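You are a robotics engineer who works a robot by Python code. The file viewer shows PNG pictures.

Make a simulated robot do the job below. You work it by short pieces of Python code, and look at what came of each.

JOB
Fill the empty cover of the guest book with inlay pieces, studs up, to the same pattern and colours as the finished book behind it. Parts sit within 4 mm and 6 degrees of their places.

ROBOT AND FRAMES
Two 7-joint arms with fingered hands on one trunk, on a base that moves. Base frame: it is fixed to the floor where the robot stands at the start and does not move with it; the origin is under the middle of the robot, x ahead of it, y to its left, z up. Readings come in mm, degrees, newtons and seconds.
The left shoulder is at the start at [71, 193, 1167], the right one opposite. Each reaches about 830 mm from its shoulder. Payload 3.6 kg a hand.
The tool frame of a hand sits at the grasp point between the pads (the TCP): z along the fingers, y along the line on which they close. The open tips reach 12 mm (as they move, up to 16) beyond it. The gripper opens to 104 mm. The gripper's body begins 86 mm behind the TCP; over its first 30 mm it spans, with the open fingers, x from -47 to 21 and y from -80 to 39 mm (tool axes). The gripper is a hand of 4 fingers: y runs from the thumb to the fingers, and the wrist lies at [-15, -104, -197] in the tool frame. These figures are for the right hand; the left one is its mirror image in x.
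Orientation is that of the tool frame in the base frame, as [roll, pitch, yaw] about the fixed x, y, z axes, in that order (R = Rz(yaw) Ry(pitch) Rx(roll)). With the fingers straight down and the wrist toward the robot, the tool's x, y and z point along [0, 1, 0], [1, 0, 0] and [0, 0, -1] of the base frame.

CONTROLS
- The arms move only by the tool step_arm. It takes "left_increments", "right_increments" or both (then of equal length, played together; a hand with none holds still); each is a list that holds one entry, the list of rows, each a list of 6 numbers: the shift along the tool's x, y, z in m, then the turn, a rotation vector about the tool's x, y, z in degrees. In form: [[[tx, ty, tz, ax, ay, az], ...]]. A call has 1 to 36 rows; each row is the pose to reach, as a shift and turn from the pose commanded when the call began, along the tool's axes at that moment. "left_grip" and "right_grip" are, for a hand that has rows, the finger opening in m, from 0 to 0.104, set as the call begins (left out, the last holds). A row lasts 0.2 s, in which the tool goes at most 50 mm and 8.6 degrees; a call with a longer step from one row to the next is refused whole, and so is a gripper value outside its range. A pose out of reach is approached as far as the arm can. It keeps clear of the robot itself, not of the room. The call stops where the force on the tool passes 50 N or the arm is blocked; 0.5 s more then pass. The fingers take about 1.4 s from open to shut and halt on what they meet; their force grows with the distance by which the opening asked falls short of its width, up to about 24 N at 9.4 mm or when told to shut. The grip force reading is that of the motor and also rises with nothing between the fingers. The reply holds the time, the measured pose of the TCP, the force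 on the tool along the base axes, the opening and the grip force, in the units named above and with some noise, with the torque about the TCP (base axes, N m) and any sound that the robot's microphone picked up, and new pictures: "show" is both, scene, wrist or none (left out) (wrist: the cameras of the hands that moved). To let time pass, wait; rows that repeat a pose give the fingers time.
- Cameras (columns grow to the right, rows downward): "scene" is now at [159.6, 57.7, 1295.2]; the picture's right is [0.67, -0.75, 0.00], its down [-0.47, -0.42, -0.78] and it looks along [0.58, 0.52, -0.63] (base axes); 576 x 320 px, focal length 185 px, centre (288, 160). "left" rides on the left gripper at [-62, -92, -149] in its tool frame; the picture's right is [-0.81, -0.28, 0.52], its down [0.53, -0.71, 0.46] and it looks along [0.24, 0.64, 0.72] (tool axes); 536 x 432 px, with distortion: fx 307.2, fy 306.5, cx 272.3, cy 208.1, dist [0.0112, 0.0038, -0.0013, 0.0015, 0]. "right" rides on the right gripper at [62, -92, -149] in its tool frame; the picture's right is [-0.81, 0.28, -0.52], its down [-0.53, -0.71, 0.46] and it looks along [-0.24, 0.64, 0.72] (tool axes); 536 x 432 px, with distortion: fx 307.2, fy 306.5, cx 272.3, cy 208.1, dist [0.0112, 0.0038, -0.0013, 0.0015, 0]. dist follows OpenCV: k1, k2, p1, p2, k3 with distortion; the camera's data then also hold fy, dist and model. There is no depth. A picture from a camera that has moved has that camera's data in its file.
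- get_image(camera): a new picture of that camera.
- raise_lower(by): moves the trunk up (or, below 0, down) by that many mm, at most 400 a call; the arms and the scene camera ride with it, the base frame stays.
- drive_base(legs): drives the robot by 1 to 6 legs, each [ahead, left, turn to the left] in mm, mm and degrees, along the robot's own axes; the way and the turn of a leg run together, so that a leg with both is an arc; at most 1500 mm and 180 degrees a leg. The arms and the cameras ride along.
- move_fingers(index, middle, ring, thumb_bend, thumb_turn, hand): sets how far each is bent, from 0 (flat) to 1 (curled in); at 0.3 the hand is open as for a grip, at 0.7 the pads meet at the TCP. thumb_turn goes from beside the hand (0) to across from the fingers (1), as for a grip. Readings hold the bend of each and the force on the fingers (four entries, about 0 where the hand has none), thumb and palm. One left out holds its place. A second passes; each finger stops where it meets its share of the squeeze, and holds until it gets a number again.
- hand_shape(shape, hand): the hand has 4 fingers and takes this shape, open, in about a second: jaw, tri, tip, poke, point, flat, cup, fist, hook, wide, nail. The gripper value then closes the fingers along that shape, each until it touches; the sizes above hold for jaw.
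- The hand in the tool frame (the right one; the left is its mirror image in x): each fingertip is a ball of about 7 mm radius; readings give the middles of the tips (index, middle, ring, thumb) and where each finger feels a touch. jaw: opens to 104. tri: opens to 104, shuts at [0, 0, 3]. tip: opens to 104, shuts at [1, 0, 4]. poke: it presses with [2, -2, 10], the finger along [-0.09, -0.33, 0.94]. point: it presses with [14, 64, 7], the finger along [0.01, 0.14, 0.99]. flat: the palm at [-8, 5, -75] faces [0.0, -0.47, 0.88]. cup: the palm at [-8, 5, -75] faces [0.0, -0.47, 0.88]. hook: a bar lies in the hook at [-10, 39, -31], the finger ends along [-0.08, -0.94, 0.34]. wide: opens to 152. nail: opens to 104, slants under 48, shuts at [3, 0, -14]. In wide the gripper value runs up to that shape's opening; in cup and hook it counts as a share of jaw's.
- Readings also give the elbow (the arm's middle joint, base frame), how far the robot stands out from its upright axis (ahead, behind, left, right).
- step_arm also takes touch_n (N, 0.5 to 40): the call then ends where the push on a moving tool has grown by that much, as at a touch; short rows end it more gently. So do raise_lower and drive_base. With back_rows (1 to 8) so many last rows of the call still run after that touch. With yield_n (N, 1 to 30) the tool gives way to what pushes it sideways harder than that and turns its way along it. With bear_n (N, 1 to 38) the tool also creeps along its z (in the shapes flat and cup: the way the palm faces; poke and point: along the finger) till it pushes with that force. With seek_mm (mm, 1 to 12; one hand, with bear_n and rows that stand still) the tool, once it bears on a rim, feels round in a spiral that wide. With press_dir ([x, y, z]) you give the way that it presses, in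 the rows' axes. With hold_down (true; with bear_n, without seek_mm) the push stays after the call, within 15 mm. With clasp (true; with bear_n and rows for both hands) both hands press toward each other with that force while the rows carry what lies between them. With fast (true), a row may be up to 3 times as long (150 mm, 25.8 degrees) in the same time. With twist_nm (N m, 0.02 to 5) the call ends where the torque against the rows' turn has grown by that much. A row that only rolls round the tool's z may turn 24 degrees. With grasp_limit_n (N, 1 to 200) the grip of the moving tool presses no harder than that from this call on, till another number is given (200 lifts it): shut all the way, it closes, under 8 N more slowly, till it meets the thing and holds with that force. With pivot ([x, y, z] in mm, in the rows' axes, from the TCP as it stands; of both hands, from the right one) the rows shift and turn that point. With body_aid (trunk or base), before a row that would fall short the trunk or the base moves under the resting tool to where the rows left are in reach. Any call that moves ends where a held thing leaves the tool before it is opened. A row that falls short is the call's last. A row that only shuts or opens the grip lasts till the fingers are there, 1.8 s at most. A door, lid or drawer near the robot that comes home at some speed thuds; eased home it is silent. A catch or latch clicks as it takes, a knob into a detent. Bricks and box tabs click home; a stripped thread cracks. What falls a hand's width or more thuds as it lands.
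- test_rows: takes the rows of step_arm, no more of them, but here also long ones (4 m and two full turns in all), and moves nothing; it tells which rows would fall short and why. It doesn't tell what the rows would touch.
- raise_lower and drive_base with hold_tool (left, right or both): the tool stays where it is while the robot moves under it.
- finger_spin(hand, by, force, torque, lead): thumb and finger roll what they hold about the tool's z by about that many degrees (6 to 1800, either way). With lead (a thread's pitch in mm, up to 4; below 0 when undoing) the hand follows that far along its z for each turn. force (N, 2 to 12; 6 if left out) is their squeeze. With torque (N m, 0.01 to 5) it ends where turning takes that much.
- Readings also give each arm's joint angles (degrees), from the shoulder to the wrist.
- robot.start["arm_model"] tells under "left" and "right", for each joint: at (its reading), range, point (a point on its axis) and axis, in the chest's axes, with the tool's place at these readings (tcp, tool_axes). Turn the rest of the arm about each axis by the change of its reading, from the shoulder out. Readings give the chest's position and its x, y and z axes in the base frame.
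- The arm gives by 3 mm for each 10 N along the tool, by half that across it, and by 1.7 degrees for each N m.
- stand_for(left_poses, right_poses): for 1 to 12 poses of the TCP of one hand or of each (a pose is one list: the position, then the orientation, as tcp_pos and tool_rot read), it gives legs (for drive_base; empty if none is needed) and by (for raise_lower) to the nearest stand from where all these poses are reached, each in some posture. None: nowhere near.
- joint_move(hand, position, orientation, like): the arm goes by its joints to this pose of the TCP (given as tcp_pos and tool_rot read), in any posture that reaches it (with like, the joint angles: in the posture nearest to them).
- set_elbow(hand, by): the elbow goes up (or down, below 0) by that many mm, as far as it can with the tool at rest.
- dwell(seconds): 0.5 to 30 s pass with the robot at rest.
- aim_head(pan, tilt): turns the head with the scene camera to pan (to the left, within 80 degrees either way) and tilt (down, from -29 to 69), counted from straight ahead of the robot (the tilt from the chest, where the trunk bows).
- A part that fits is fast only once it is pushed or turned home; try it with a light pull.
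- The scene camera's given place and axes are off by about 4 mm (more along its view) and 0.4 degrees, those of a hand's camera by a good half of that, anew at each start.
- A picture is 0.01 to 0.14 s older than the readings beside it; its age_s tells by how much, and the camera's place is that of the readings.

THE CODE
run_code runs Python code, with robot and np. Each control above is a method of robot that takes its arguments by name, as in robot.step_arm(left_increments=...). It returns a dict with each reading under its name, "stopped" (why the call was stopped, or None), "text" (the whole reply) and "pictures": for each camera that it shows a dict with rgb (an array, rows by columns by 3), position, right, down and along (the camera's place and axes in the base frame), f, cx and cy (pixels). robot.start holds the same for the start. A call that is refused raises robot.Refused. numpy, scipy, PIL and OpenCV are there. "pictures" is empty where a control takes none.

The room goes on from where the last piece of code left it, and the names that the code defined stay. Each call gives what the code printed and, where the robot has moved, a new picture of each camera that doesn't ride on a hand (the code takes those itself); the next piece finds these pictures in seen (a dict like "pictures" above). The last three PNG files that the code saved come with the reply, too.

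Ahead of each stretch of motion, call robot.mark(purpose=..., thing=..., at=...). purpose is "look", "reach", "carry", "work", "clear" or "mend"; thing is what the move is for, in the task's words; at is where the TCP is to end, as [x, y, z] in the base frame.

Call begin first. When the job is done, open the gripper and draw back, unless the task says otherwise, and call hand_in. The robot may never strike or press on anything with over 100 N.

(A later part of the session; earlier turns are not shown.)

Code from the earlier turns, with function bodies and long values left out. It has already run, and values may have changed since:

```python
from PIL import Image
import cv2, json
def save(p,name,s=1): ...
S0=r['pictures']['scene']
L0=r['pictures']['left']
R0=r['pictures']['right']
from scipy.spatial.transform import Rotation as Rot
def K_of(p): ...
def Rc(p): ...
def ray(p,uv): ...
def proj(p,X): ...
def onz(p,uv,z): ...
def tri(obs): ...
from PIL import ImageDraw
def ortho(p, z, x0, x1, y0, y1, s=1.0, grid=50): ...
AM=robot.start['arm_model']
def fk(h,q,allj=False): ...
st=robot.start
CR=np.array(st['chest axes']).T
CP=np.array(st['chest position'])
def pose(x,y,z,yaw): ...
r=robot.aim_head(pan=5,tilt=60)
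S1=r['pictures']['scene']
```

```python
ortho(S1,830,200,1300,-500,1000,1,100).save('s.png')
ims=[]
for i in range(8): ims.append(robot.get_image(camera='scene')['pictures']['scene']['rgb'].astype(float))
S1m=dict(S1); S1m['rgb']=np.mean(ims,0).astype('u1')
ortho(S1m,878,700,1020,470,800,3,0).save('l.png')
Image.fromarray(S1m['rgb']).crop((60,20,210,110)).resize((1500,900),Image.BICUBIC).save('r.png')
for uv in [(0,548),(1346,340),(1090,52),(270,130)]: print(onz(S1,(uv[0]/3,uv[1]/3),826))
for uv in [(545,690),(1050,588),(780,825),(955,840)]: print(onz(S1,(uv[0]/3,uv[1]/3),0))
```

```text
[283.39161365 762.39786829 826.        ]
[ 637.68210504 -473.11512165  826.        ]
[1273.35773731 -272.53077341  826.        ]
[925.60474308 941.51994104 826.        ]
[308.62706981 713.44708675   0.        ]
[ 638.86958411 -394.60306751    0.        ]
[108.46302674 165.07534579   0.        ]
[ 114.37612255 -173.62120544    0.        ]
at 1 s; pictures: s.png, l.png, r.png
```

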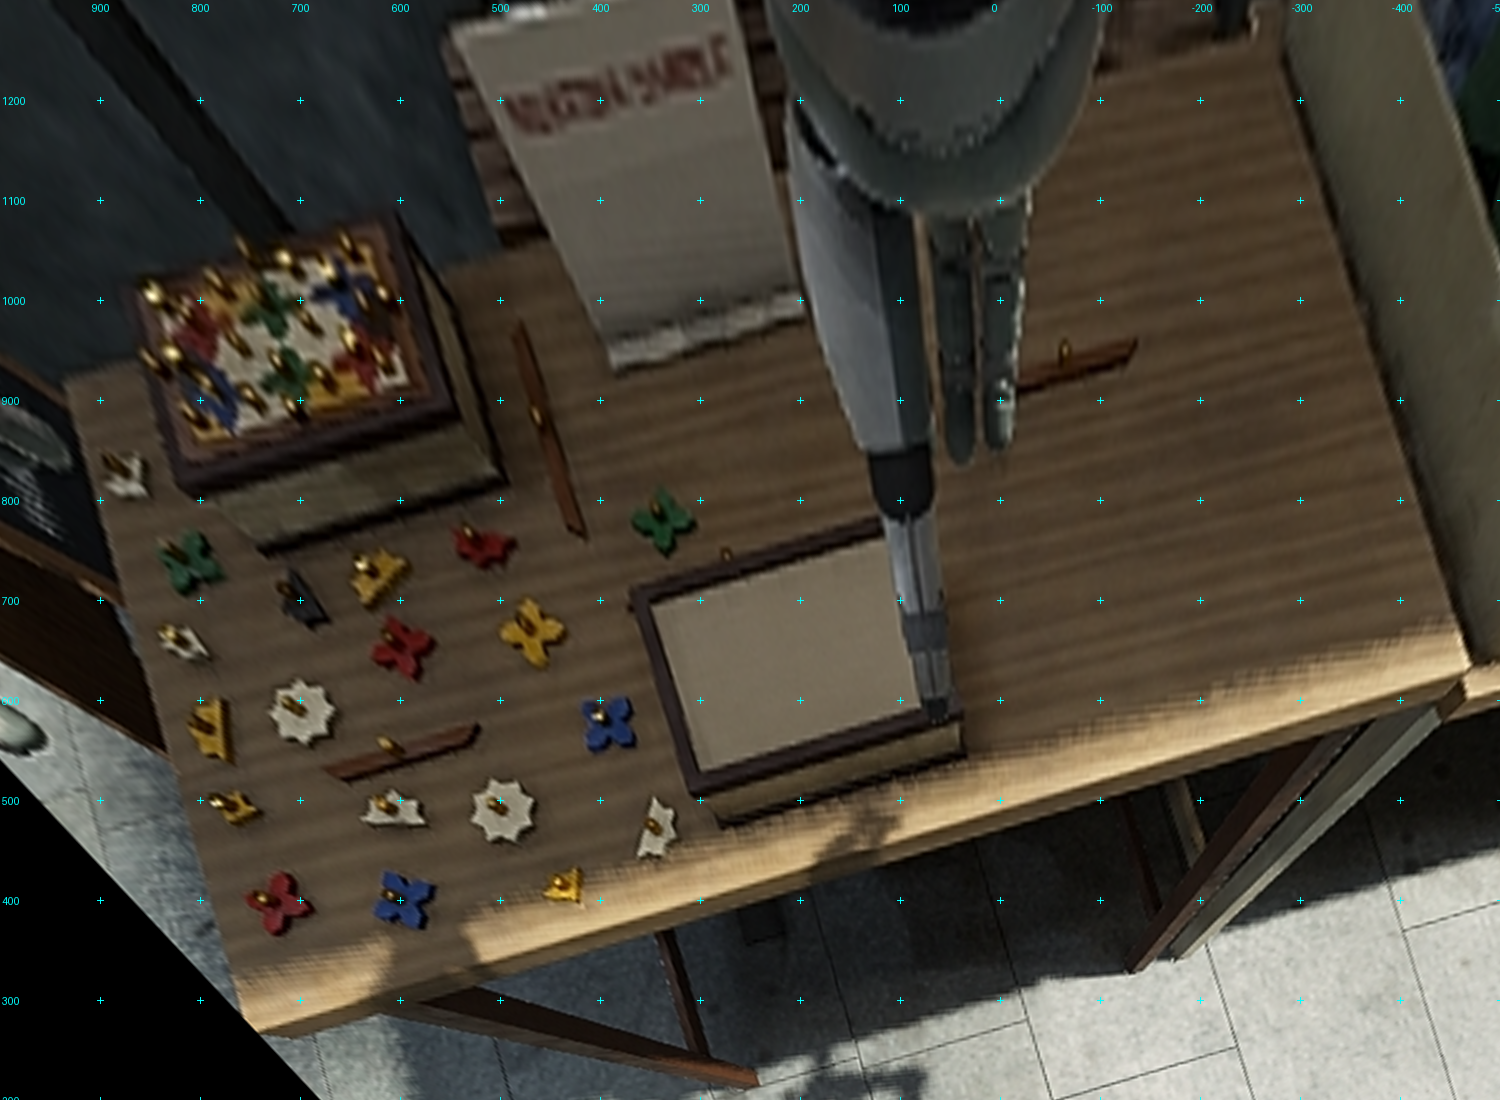

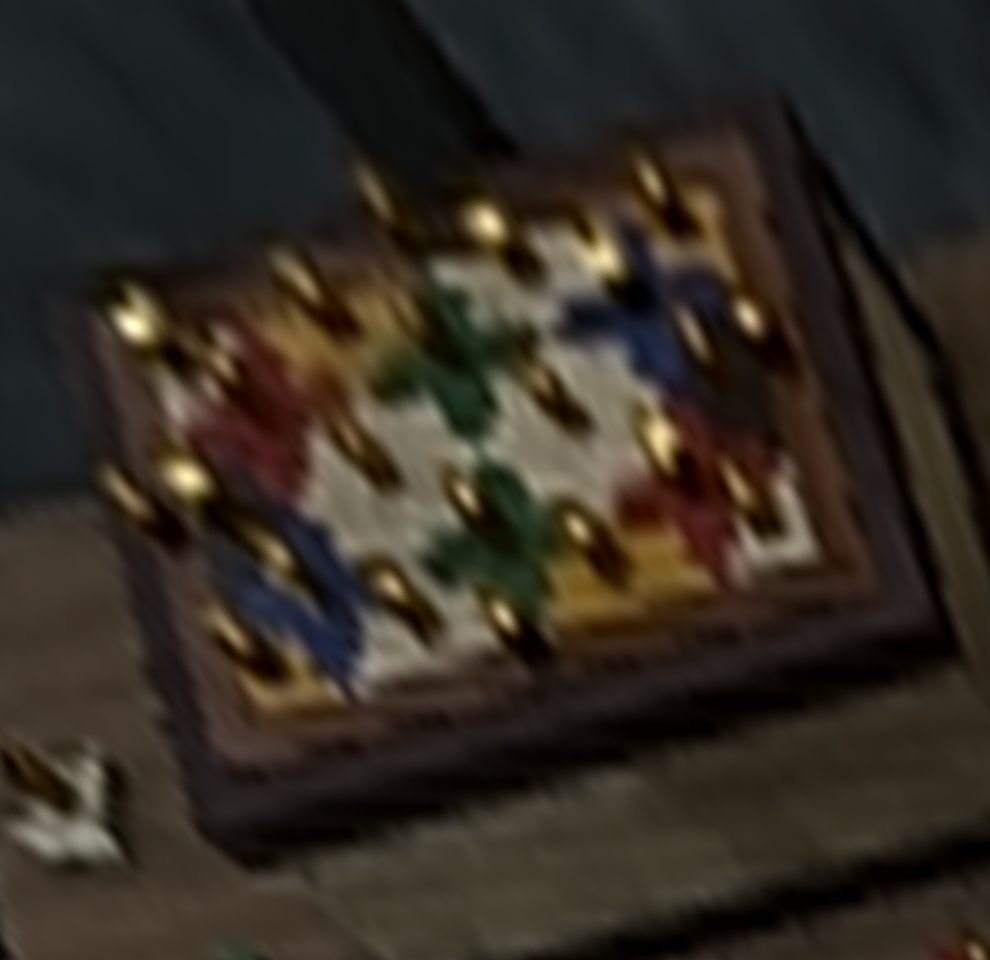

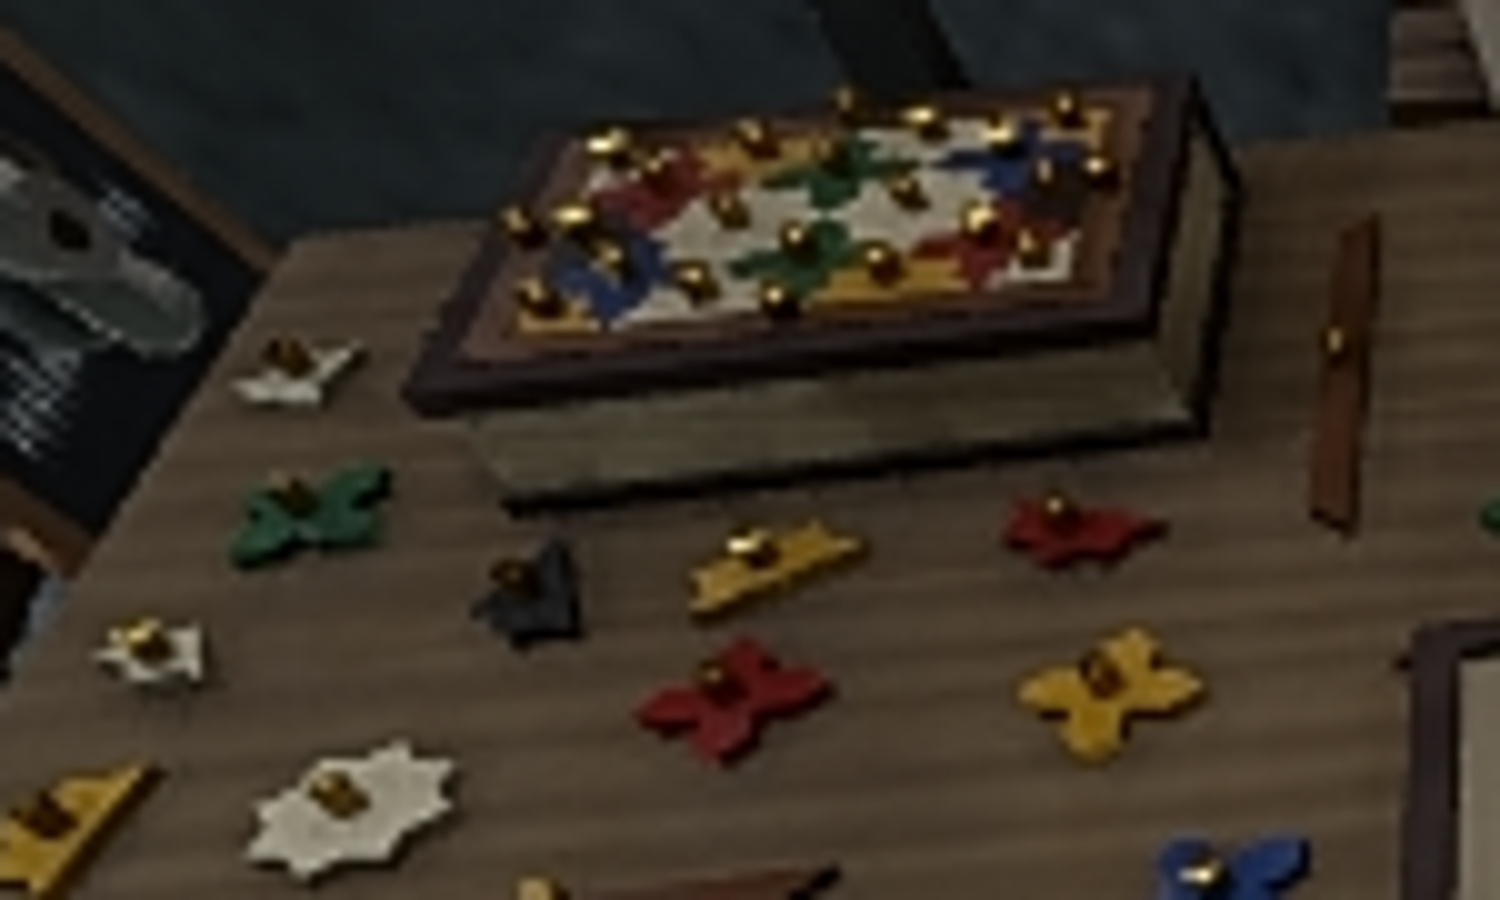

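```python
TH=np.radians(16.0)
U=np.array([np.cos(TH),np.sin(TH),0]);V=np.array([-np.sin(TH),np.cos(TH),0])
def uv2b(u,v,z): return U*u+V*v+np.array([0,0,z])
def b2uv(P): P=np.array(P,float); return np.array([P[0]*U[0]+P[1]*U[1],P[0]*V[0]+P[1]*V[1]])
def Rz(d): return Rot.from_euler('z',d,degrees=True).as_matrix()
R_DOWN=np.array([[0,1,0],[1,0,0],[0,0,-1.]])
def Rtool(yaw,tilt=0):   # yaw: heading of tool y in base; tilt: fingers lean forward
    return Rz(yaw)@Rot.from_euler('y',-tilt,degrees=True).as_matrix()@R_DOWN
Z0={h:fk(h,[0]*7,True) for h in AM}
def ik_all(h,P,M,CP,CR,n=72):
    P0,M0,pts,axs=Z0[h]; S=pts[1];E0=pts[3];W0=pts[5]
    Mc=CR.T@M; Pc=CR.T@(P-CP); Rw=Mc@M0.T
    W=Pc+Rw@(W0-P0); d=np.linalg.norm(W-S)
    q4s=np.linspace(2,144,285); R4=Rot.from_rotvec(np.outer(np.radians(q4s),[0,-1,0]))
    ws=E0-S+R4.apply(W0-E0); ds=np.linalg.norm(ws,axis=1); i0=ds.argmax()
    if d>ds[i0] or d<ds[-1]: return np.zeros((0,7)),np.zeros((0,3))
    q4=np.interp(-d,-ds[i0:],q4s[i0:]); R4=Rot.from_rotvec(np.radians(q4)*np.array([0,-1,0])); w=E0-S+R4.apply(W0-E0)
    a=w/np.linalg.norm(w);b=(W-S)/d;c=np.cross(a,b)
    Ra=Rot.from_rotvec(c/np.linalg.norm(c)*np.arccos(a@b))
    Ru=Rot.from_rotvec(np.outer(np.linspace(0,2*np.pi,n,endpoint=False),b))*Ra
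    sg=1 if h=='left' else -1
    e=Ru.as_euler('YXZ',degrees=True); w_=((Ru*R4).inv()*Rot.from_matrix(Rw)).as_euler('ZYZ',degrees=True)
    El=(Ru.apply(E0-S)+S)@CR.T+CP
    out=[];eo=[]
    for e2 in (e,np.c_[e[:,0]+180,180-e[:,1],e[:,2]+180]):
        for w2 in (w_,np.c_[w_[:,0]+180,-w_[:,1],w_[:,2]+180]):
            q=np.c_[-e2[:,0],sg*e2[:,1],sg*e2[:,2],np.full(n,q4),sg*w2[:,0],-w2[:,1],sg*w2[:,2]]
            q=(q+180)%360-180; out.append(q);eo.append(El)
    q=np.vstack(out);El=np.vstack(eo);rg=np.array(AM[h]['range'])
    ok=((q>rg[:,0])&(q<rg[:,1])).all(1)
    return q[ok],El[ok]
def margin(h,q):
    rg=np.array(AM[h]['range']); return np.minimum(q-rg[:,0],rg[:,1]-q).min(1)
for h in AM:
    q,E=ik_all(h,np.array(st[h+'_tcp_pos']),Rtool(0),CP,CR); print(h,q[np.abs(q-st[h+'_joint angles']).sum(1).argmin()])
PIECES0=dict(rcA=(398,722),bcA=(401,597),yqA=(414,434),whA=(472,342),wsA=(490,497),whB=(488,607),yqB=(492,762),ssA=(548,596),yhA=(572,788),wsB=(588,698),bcB=(577,392),rcB=(652,598),wqA=(657,815),dhA=(700,698),yhB=(724,622),gcA=(738,810),gcB=(778,336),wqB=(825,875),lsA=(870,452),lsB=(730,262))
def chest(u,v,hd,dz=0):
    R=Rz(16+hd); return uv2b(u,v,dz)+R@np.array([51,0,1176.]),R@CR
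def yawmap(h,P,cp,cr,tilt=0,mg=6):
    s=''
    for y in range(-150,151,15):
        q,E=ik_all(h,P,Rtool(16+y,tilt),cp,cr,36)
        ok=(margin(h,q)>mg)&(E[:,2]>950)&(q[:,5]*(1 if h=='left' else -1)<0) if len(q) else []
        s+=('#' if np.any(ok) else '.') if y else ('0' if np.any(ok) else 'o')
    return s
cands=[(250,60,0),(250,130,0),(220,150,-20),(290,60,0),(250,220,-20)]
print(cands)
for k,xy in list(PIECES0.items()):
    P=np.array([*xy,843.]); print(k,np.round(b2uv(P)),*[yawmap('left',P,*chest(*c)) for c in cands])
for k,xy in dict(NL=(560,110),NR=(560,-85),FL=(695,110),FR=(695,-85)).items():
    P=uv2b(*xy,890); print(k+' ',np.round(b2uv(P)),*[yawmap('left',P,*chest(*c)) for c in cands])
```

```text
left [ 15.99191343  75.45860162  51.46158442 125.14029065  82.98678207
 -96.4521879   23.51268176]
right [ 132.86335809   18.56179463  -81.70756378  122.73657534 -107.63193258
  101.91959663  -79.22536925]
[(250, 60, 0), (250, 130, 0), (220, 150, -20), (290, 60, 0), (250, 220, -20)]
rcA [582. 584.] ##########0########## ##########0########## ##########0########## ##########0########## ##########0.......###
bcA [550. 463.] ##########0.....##.## #########.o........## #########.o.......### ##########0........## ######....o.........#
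yqA [518. 303.] ######....o.......### ####......o......#### ###.......o........## ####......o.........# ..........o.......###
whA [548. 199.] #####.....o....###### #####.....o...####### ####......o....###### ###.......o......#### ###.......o..########
wsA [608. 343.] #########.o....#...## ########..o.......### #######...o......#### ########..o.......### #####.....o.....#####
whB [636. 449.] ##########0#######..# ##########0#.####...# ##########0....###### ##########0#..####..# ########..o.......###
yqB [683. 597.] ....######0########## ##########0########## ##########0########## ##########0########## ##########0##########
ssA [691. 422.] ##########0#######... ##########0#######... ##########0########## ##########0#######... #########.o...##...##
yhA [767. 600.] .......###0#########. .....#####0########## ....######0########## ......####0########## ##########0##########
wsB [758. 509.] ....######0########## ##########0########## ##########0########## ##########0########## ##########0##########
bcB [663. 218.] ##########0####...### ##########0####...### ########..o.##...#### ########..o..##..#### #######...o###..#####
rcB [792. 395.] ..########0########## ##########0########.. ##########0########## ##########0########.# ##########0######..##
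wqA [856. 602.] .........#0######.... ........##0#######... .......###0########.. ........##0#######... .....#####0##########
dhA [865. 478.] .......###0#######... ......####0########.. .....#####0#########. ......####0#########. ..########0##########
yhB [867. 398.] ......####0#######... .....#####0########.. ...#######0#########. ....######0#########. ##########0##########
gcA [933. 575.] ..........o.#........ ..........0####...... .........#0#####..... ..........0#####..... .......###0#######...
gcB [840. 109.] ...#######0######.... ...#######0#####..... ..########0#######... ##########0########.. .#########0######....
wqB [1034.  614.] ..........o.......... ..........o.......... ..........o.......... ..........o.......... ..........o..........
lsA [961. 195.] .......###0###....... .......###0##........ ......####0####...... ......####0#####..... .....#####0####......
lsB [774.  51.] ##########0#######... .#########0####...... ##########0#######... ##########0######...# ##########0######....
NL  [560. 110.] #####.....o....###### #####.....o##...##### ####......o....###### ###.......o...####### ####......0#..#######
NR  [560. -85.] ##########0#........# ##########o.......... ##########0##......## ##########0.........# ##########0..........
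FL  [695. 110.] ##########0#####...## ##########0#####...## ##########0####...### ##########0####...### ##########0####...###
FR  [695. -85.] ##########0##........ .#########0.......... ##########0####...... ##########0##........ ##########0#.........
at 1 s; pictures: none, as the robot has not moved
```

```python
robot.mark(purpose='reach',thing='inlay pieces (step up to the table)',at=[634,250,1075])
r=robot.drive_base(legs=[[229,148,8]]); S2=r['pictures']['scene']; save(S2,'s.png',3)
print(r['text']); print({k:v for k,v in S2.items() if k!='rgb'})
L1=robot.get_image(camera='left')['pictures']['left']; save(L1,'l.png',2)
R1=robot.get_image(camera='right')['pictures']['right']; save(R1,'r.png',2)
```

```text
clock: 3.7
left_tcp_pos: [540.2, 613.6, 1097.0]
left_tool_rot: [-180.0, 0.0, 98.0]
left_force: [-0.1, -1.0, -0.9]
left_ft_torque: [0.01, 0.03, 0.01]
left_opening: 103.4
left_gripper_force: 0.1
left_shape: jaw
left_bend: [0.3, 0.3, 0.3, 0.3, 0.97]
left_finger forces: [0.0, 0.0, 0.0, 0.1, 0.0, 0.0]
left_fingertips: [[-6.1, 57.8, 3.2], [11.4, 58.6, 3.8], [28.0, 59.7, 0.3], [0.1, -58.7, 2.1]]
left_joint angles: [9.8, 76.2, 56.5, 124.9, 83.7, -94.6, 23.1]
left_elbow: [217.4, 671.5, 1115.0]
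right_tcp_pos: [629.2, 257.5, 1076.4]
right_tool_rot: [180.0, 0.0, 98.2]
right_force: [-0.3, 0.1, 0.4]
right_ft_torque: [0.01, 0.0, 0.01]
right_opening: 103.6
right_gripper_force: 0.1
right_shape: jaw
right_bend: [0.3, 0.3, 0.3, 0.3, 0.97]
right_finger forces: [0.0, 0.1, 0.1, 0.0, 0.1, 0.0]
right_fingertips: [[5.6, 57.8, 3.3], [-11.6, 59.2, 3.7], [-27.6, 59.6, -0.4], [0.2, -59.4, 2.5]]
right_joint angles: [132.7, 18.5, -81.6, 122.5, -107.8, 102.0, -79.4]
right_elbow: [618.5, -48.9, 1249.7]
trunk travel left (down, up): [-400.0, 136.0]
robot x, y, heading: [220.3, 162.5, 8.4]
stands out: [495.0, 260.0, 568.0, 326.0]
chest position: [270.5, 170.3, 1175.6]
chest axes: [[0.8719, 0.1235, -0.4739], [-0.1404, 0.9901, -0.0004], [0.4691, 0.0669, 0.8806]]
head pan, tilt: [5.1, 59.9]
{'position': array([ 378.6,  192.4, 1267. ]), 'right': array([ 2.286e-01, -9.735e-01,  3.000e-04]), 'down': array([-0.8422, -0.1979, -0.5015]), 'along': array([ 0.4882,  0.1144, -0.8652]), 'f': 184.7, 'cx': 288.0, 'cy': 160.0, 'age_s': 0.032}
at 4 s; pictures: scene, s.png, l.png, r.png
```

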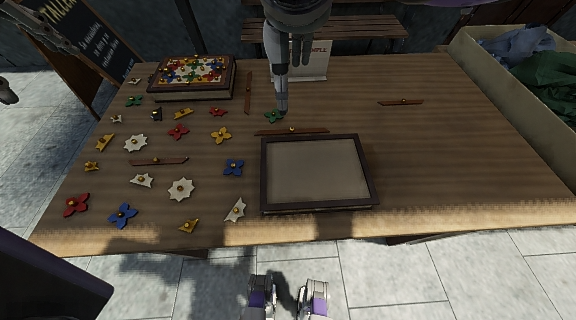

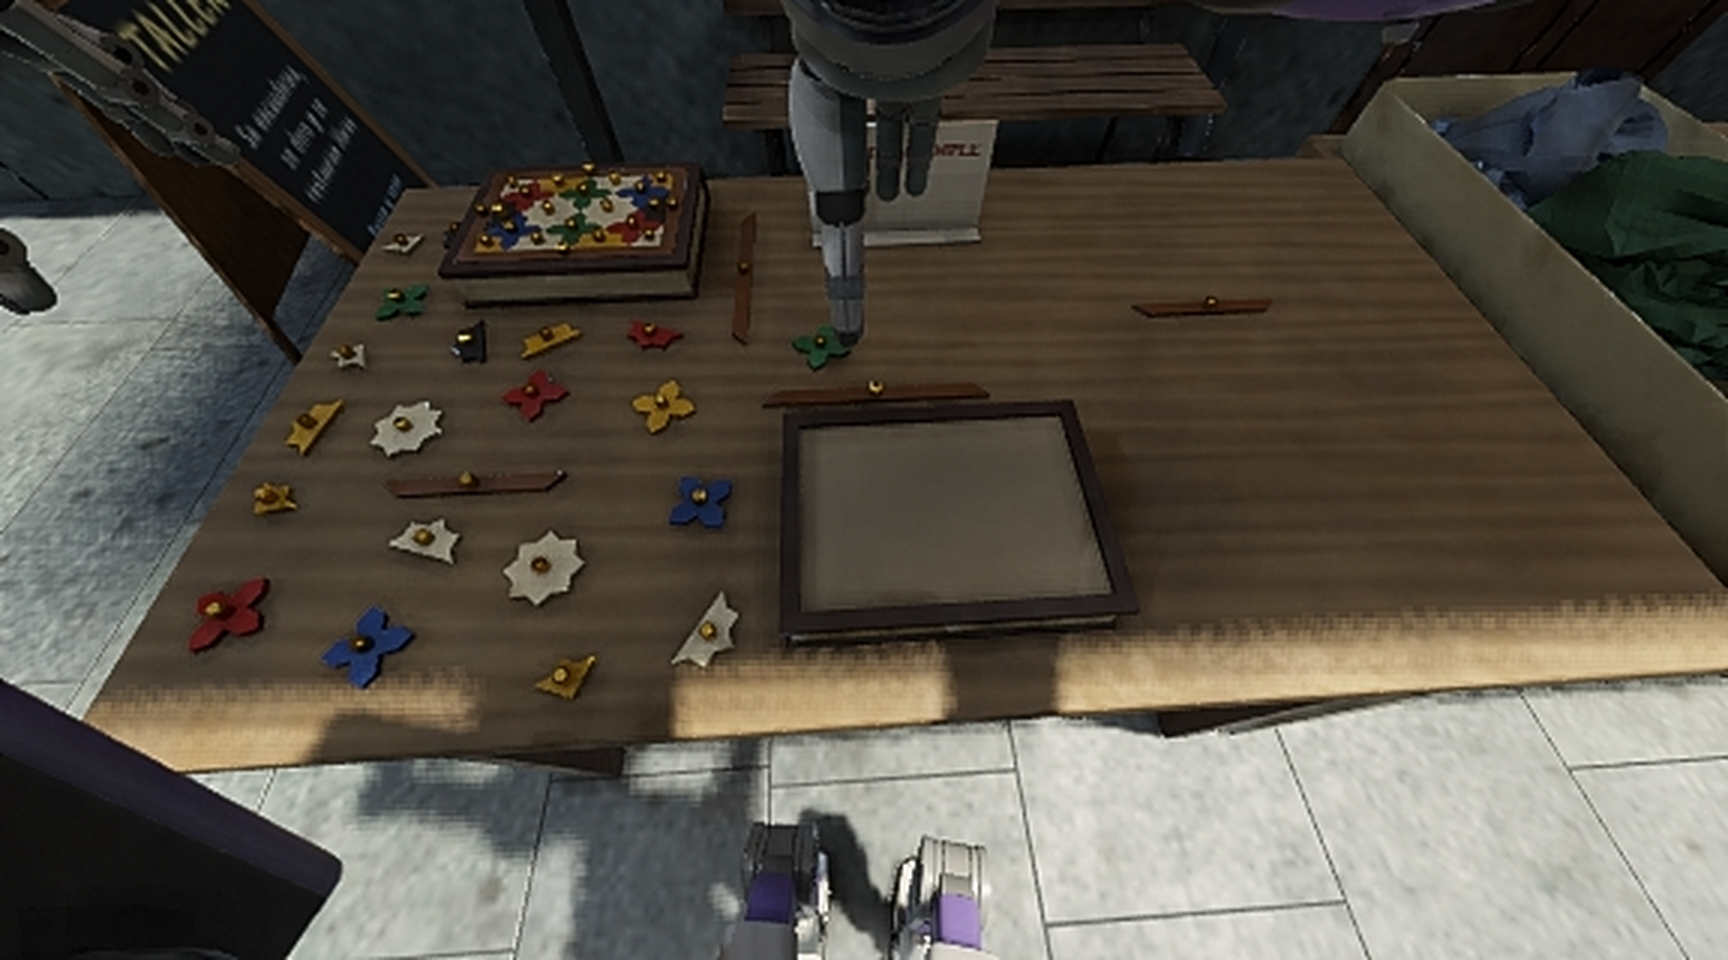

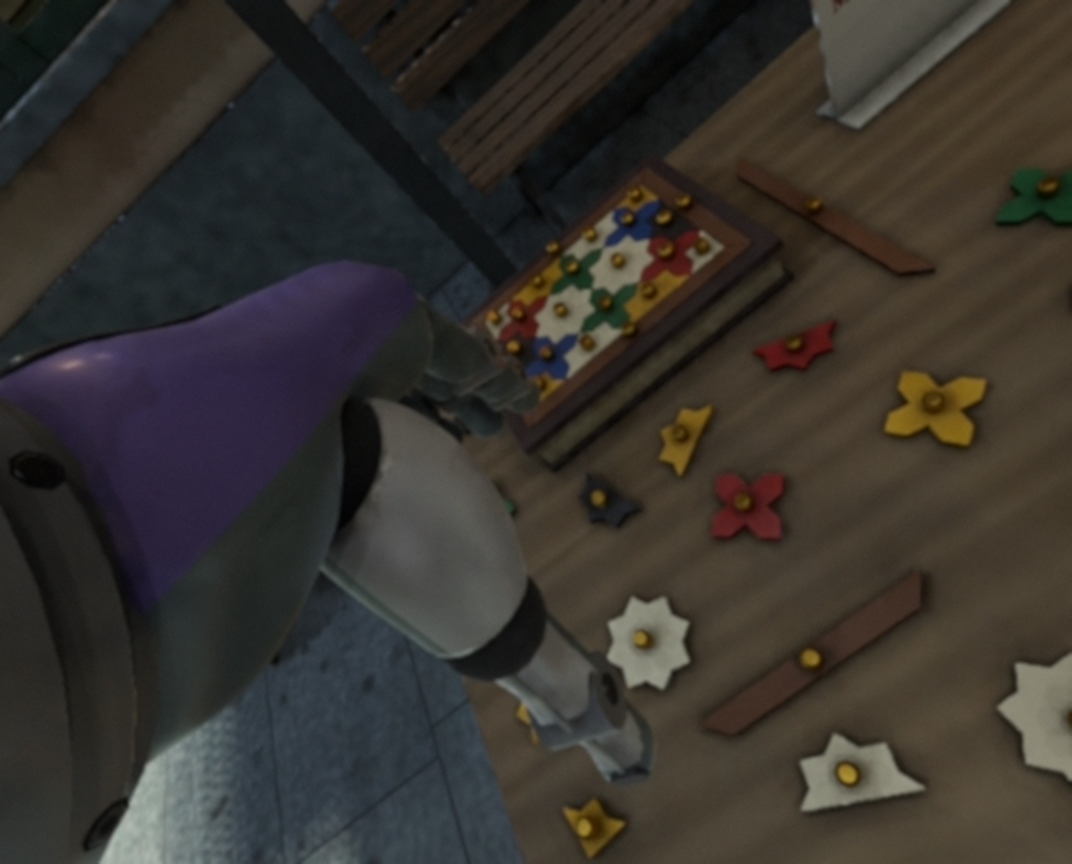

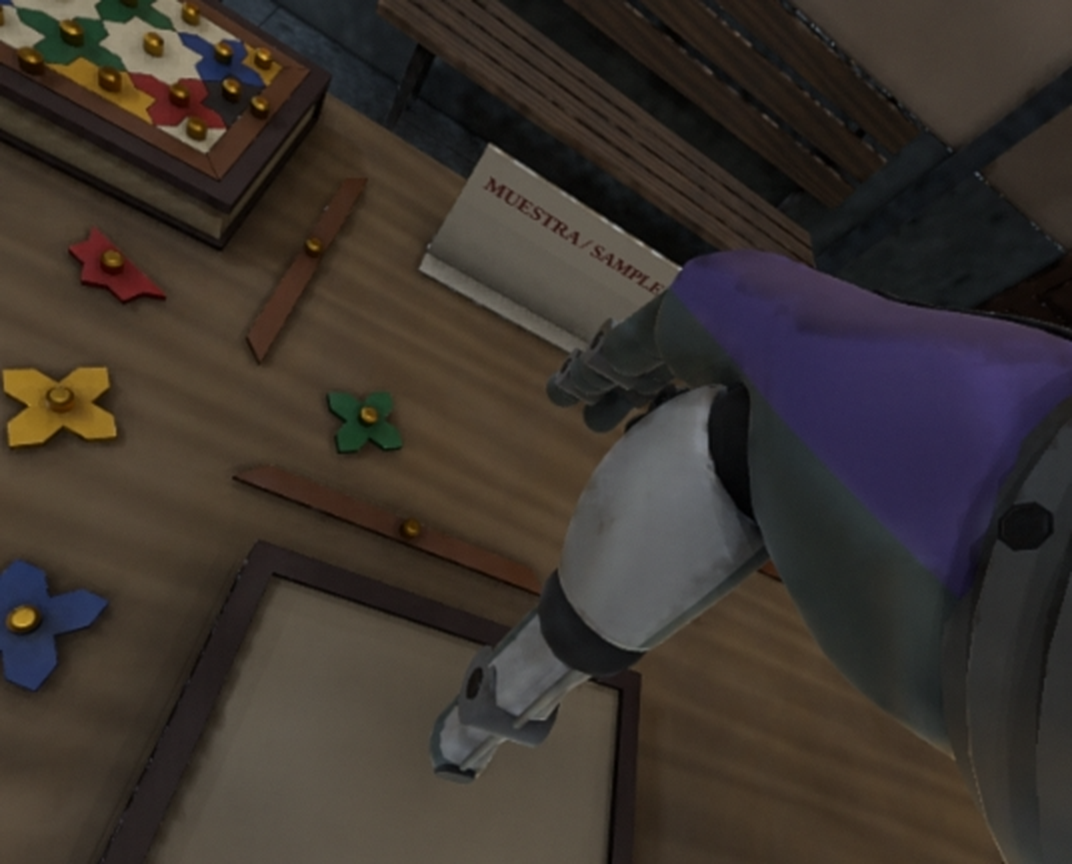

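```python
def grab(cam,n=4):
    ps=[];rs=[]
    for i in range(n):
        r=robot.get_image(camera=cam); ps.append(r['pictures'][cam]); rs.append(r)
    p=dict(ps[-1]); p['rgb']=np.clip(np.mean([q['rgb'].astype(float) for q in ps],0)+.5,0,255).astype('u1')
    for k in ('position','right','down','along'): p[k]=np.mean([q[k] for q in ps],0)
    p['cam']=cam; p['spread']=np.ptp([q['position'] for q in ps],axis=0)
    return p
S2=grab('scene',6);L1=grab('left',6);R1=grab('right',6)
print(S2['spread'],L1['spread'],R1['spread'], robot.get_image(camera='left').keys())
def gam(a,g=0.7): return (255*(a/255.)**g).astype('u1')
def crop(p,box,s,name,g=0.7):
    im=Image.fromarray(gam(p['rgb'],g)).crop(box); im=im.resize((im.width*s,im.height*s),Image.BICUBIC)
    if name: im.save(name)
    return im
crop(R1,(0,0,200,240),6,'r.png'); crop(L1,(220,60,420,280),6,'l.png'); crop(L1,(270,270,536,432),6,'s.png')
```

```text
[0. 0. 0.] [0. 0. 0.] [0. 0. 0.] dict_keys(['stopped', 'text', 'taken', 'pictures'])
at 4 s; pictures: r.png, l.png, s.png
```

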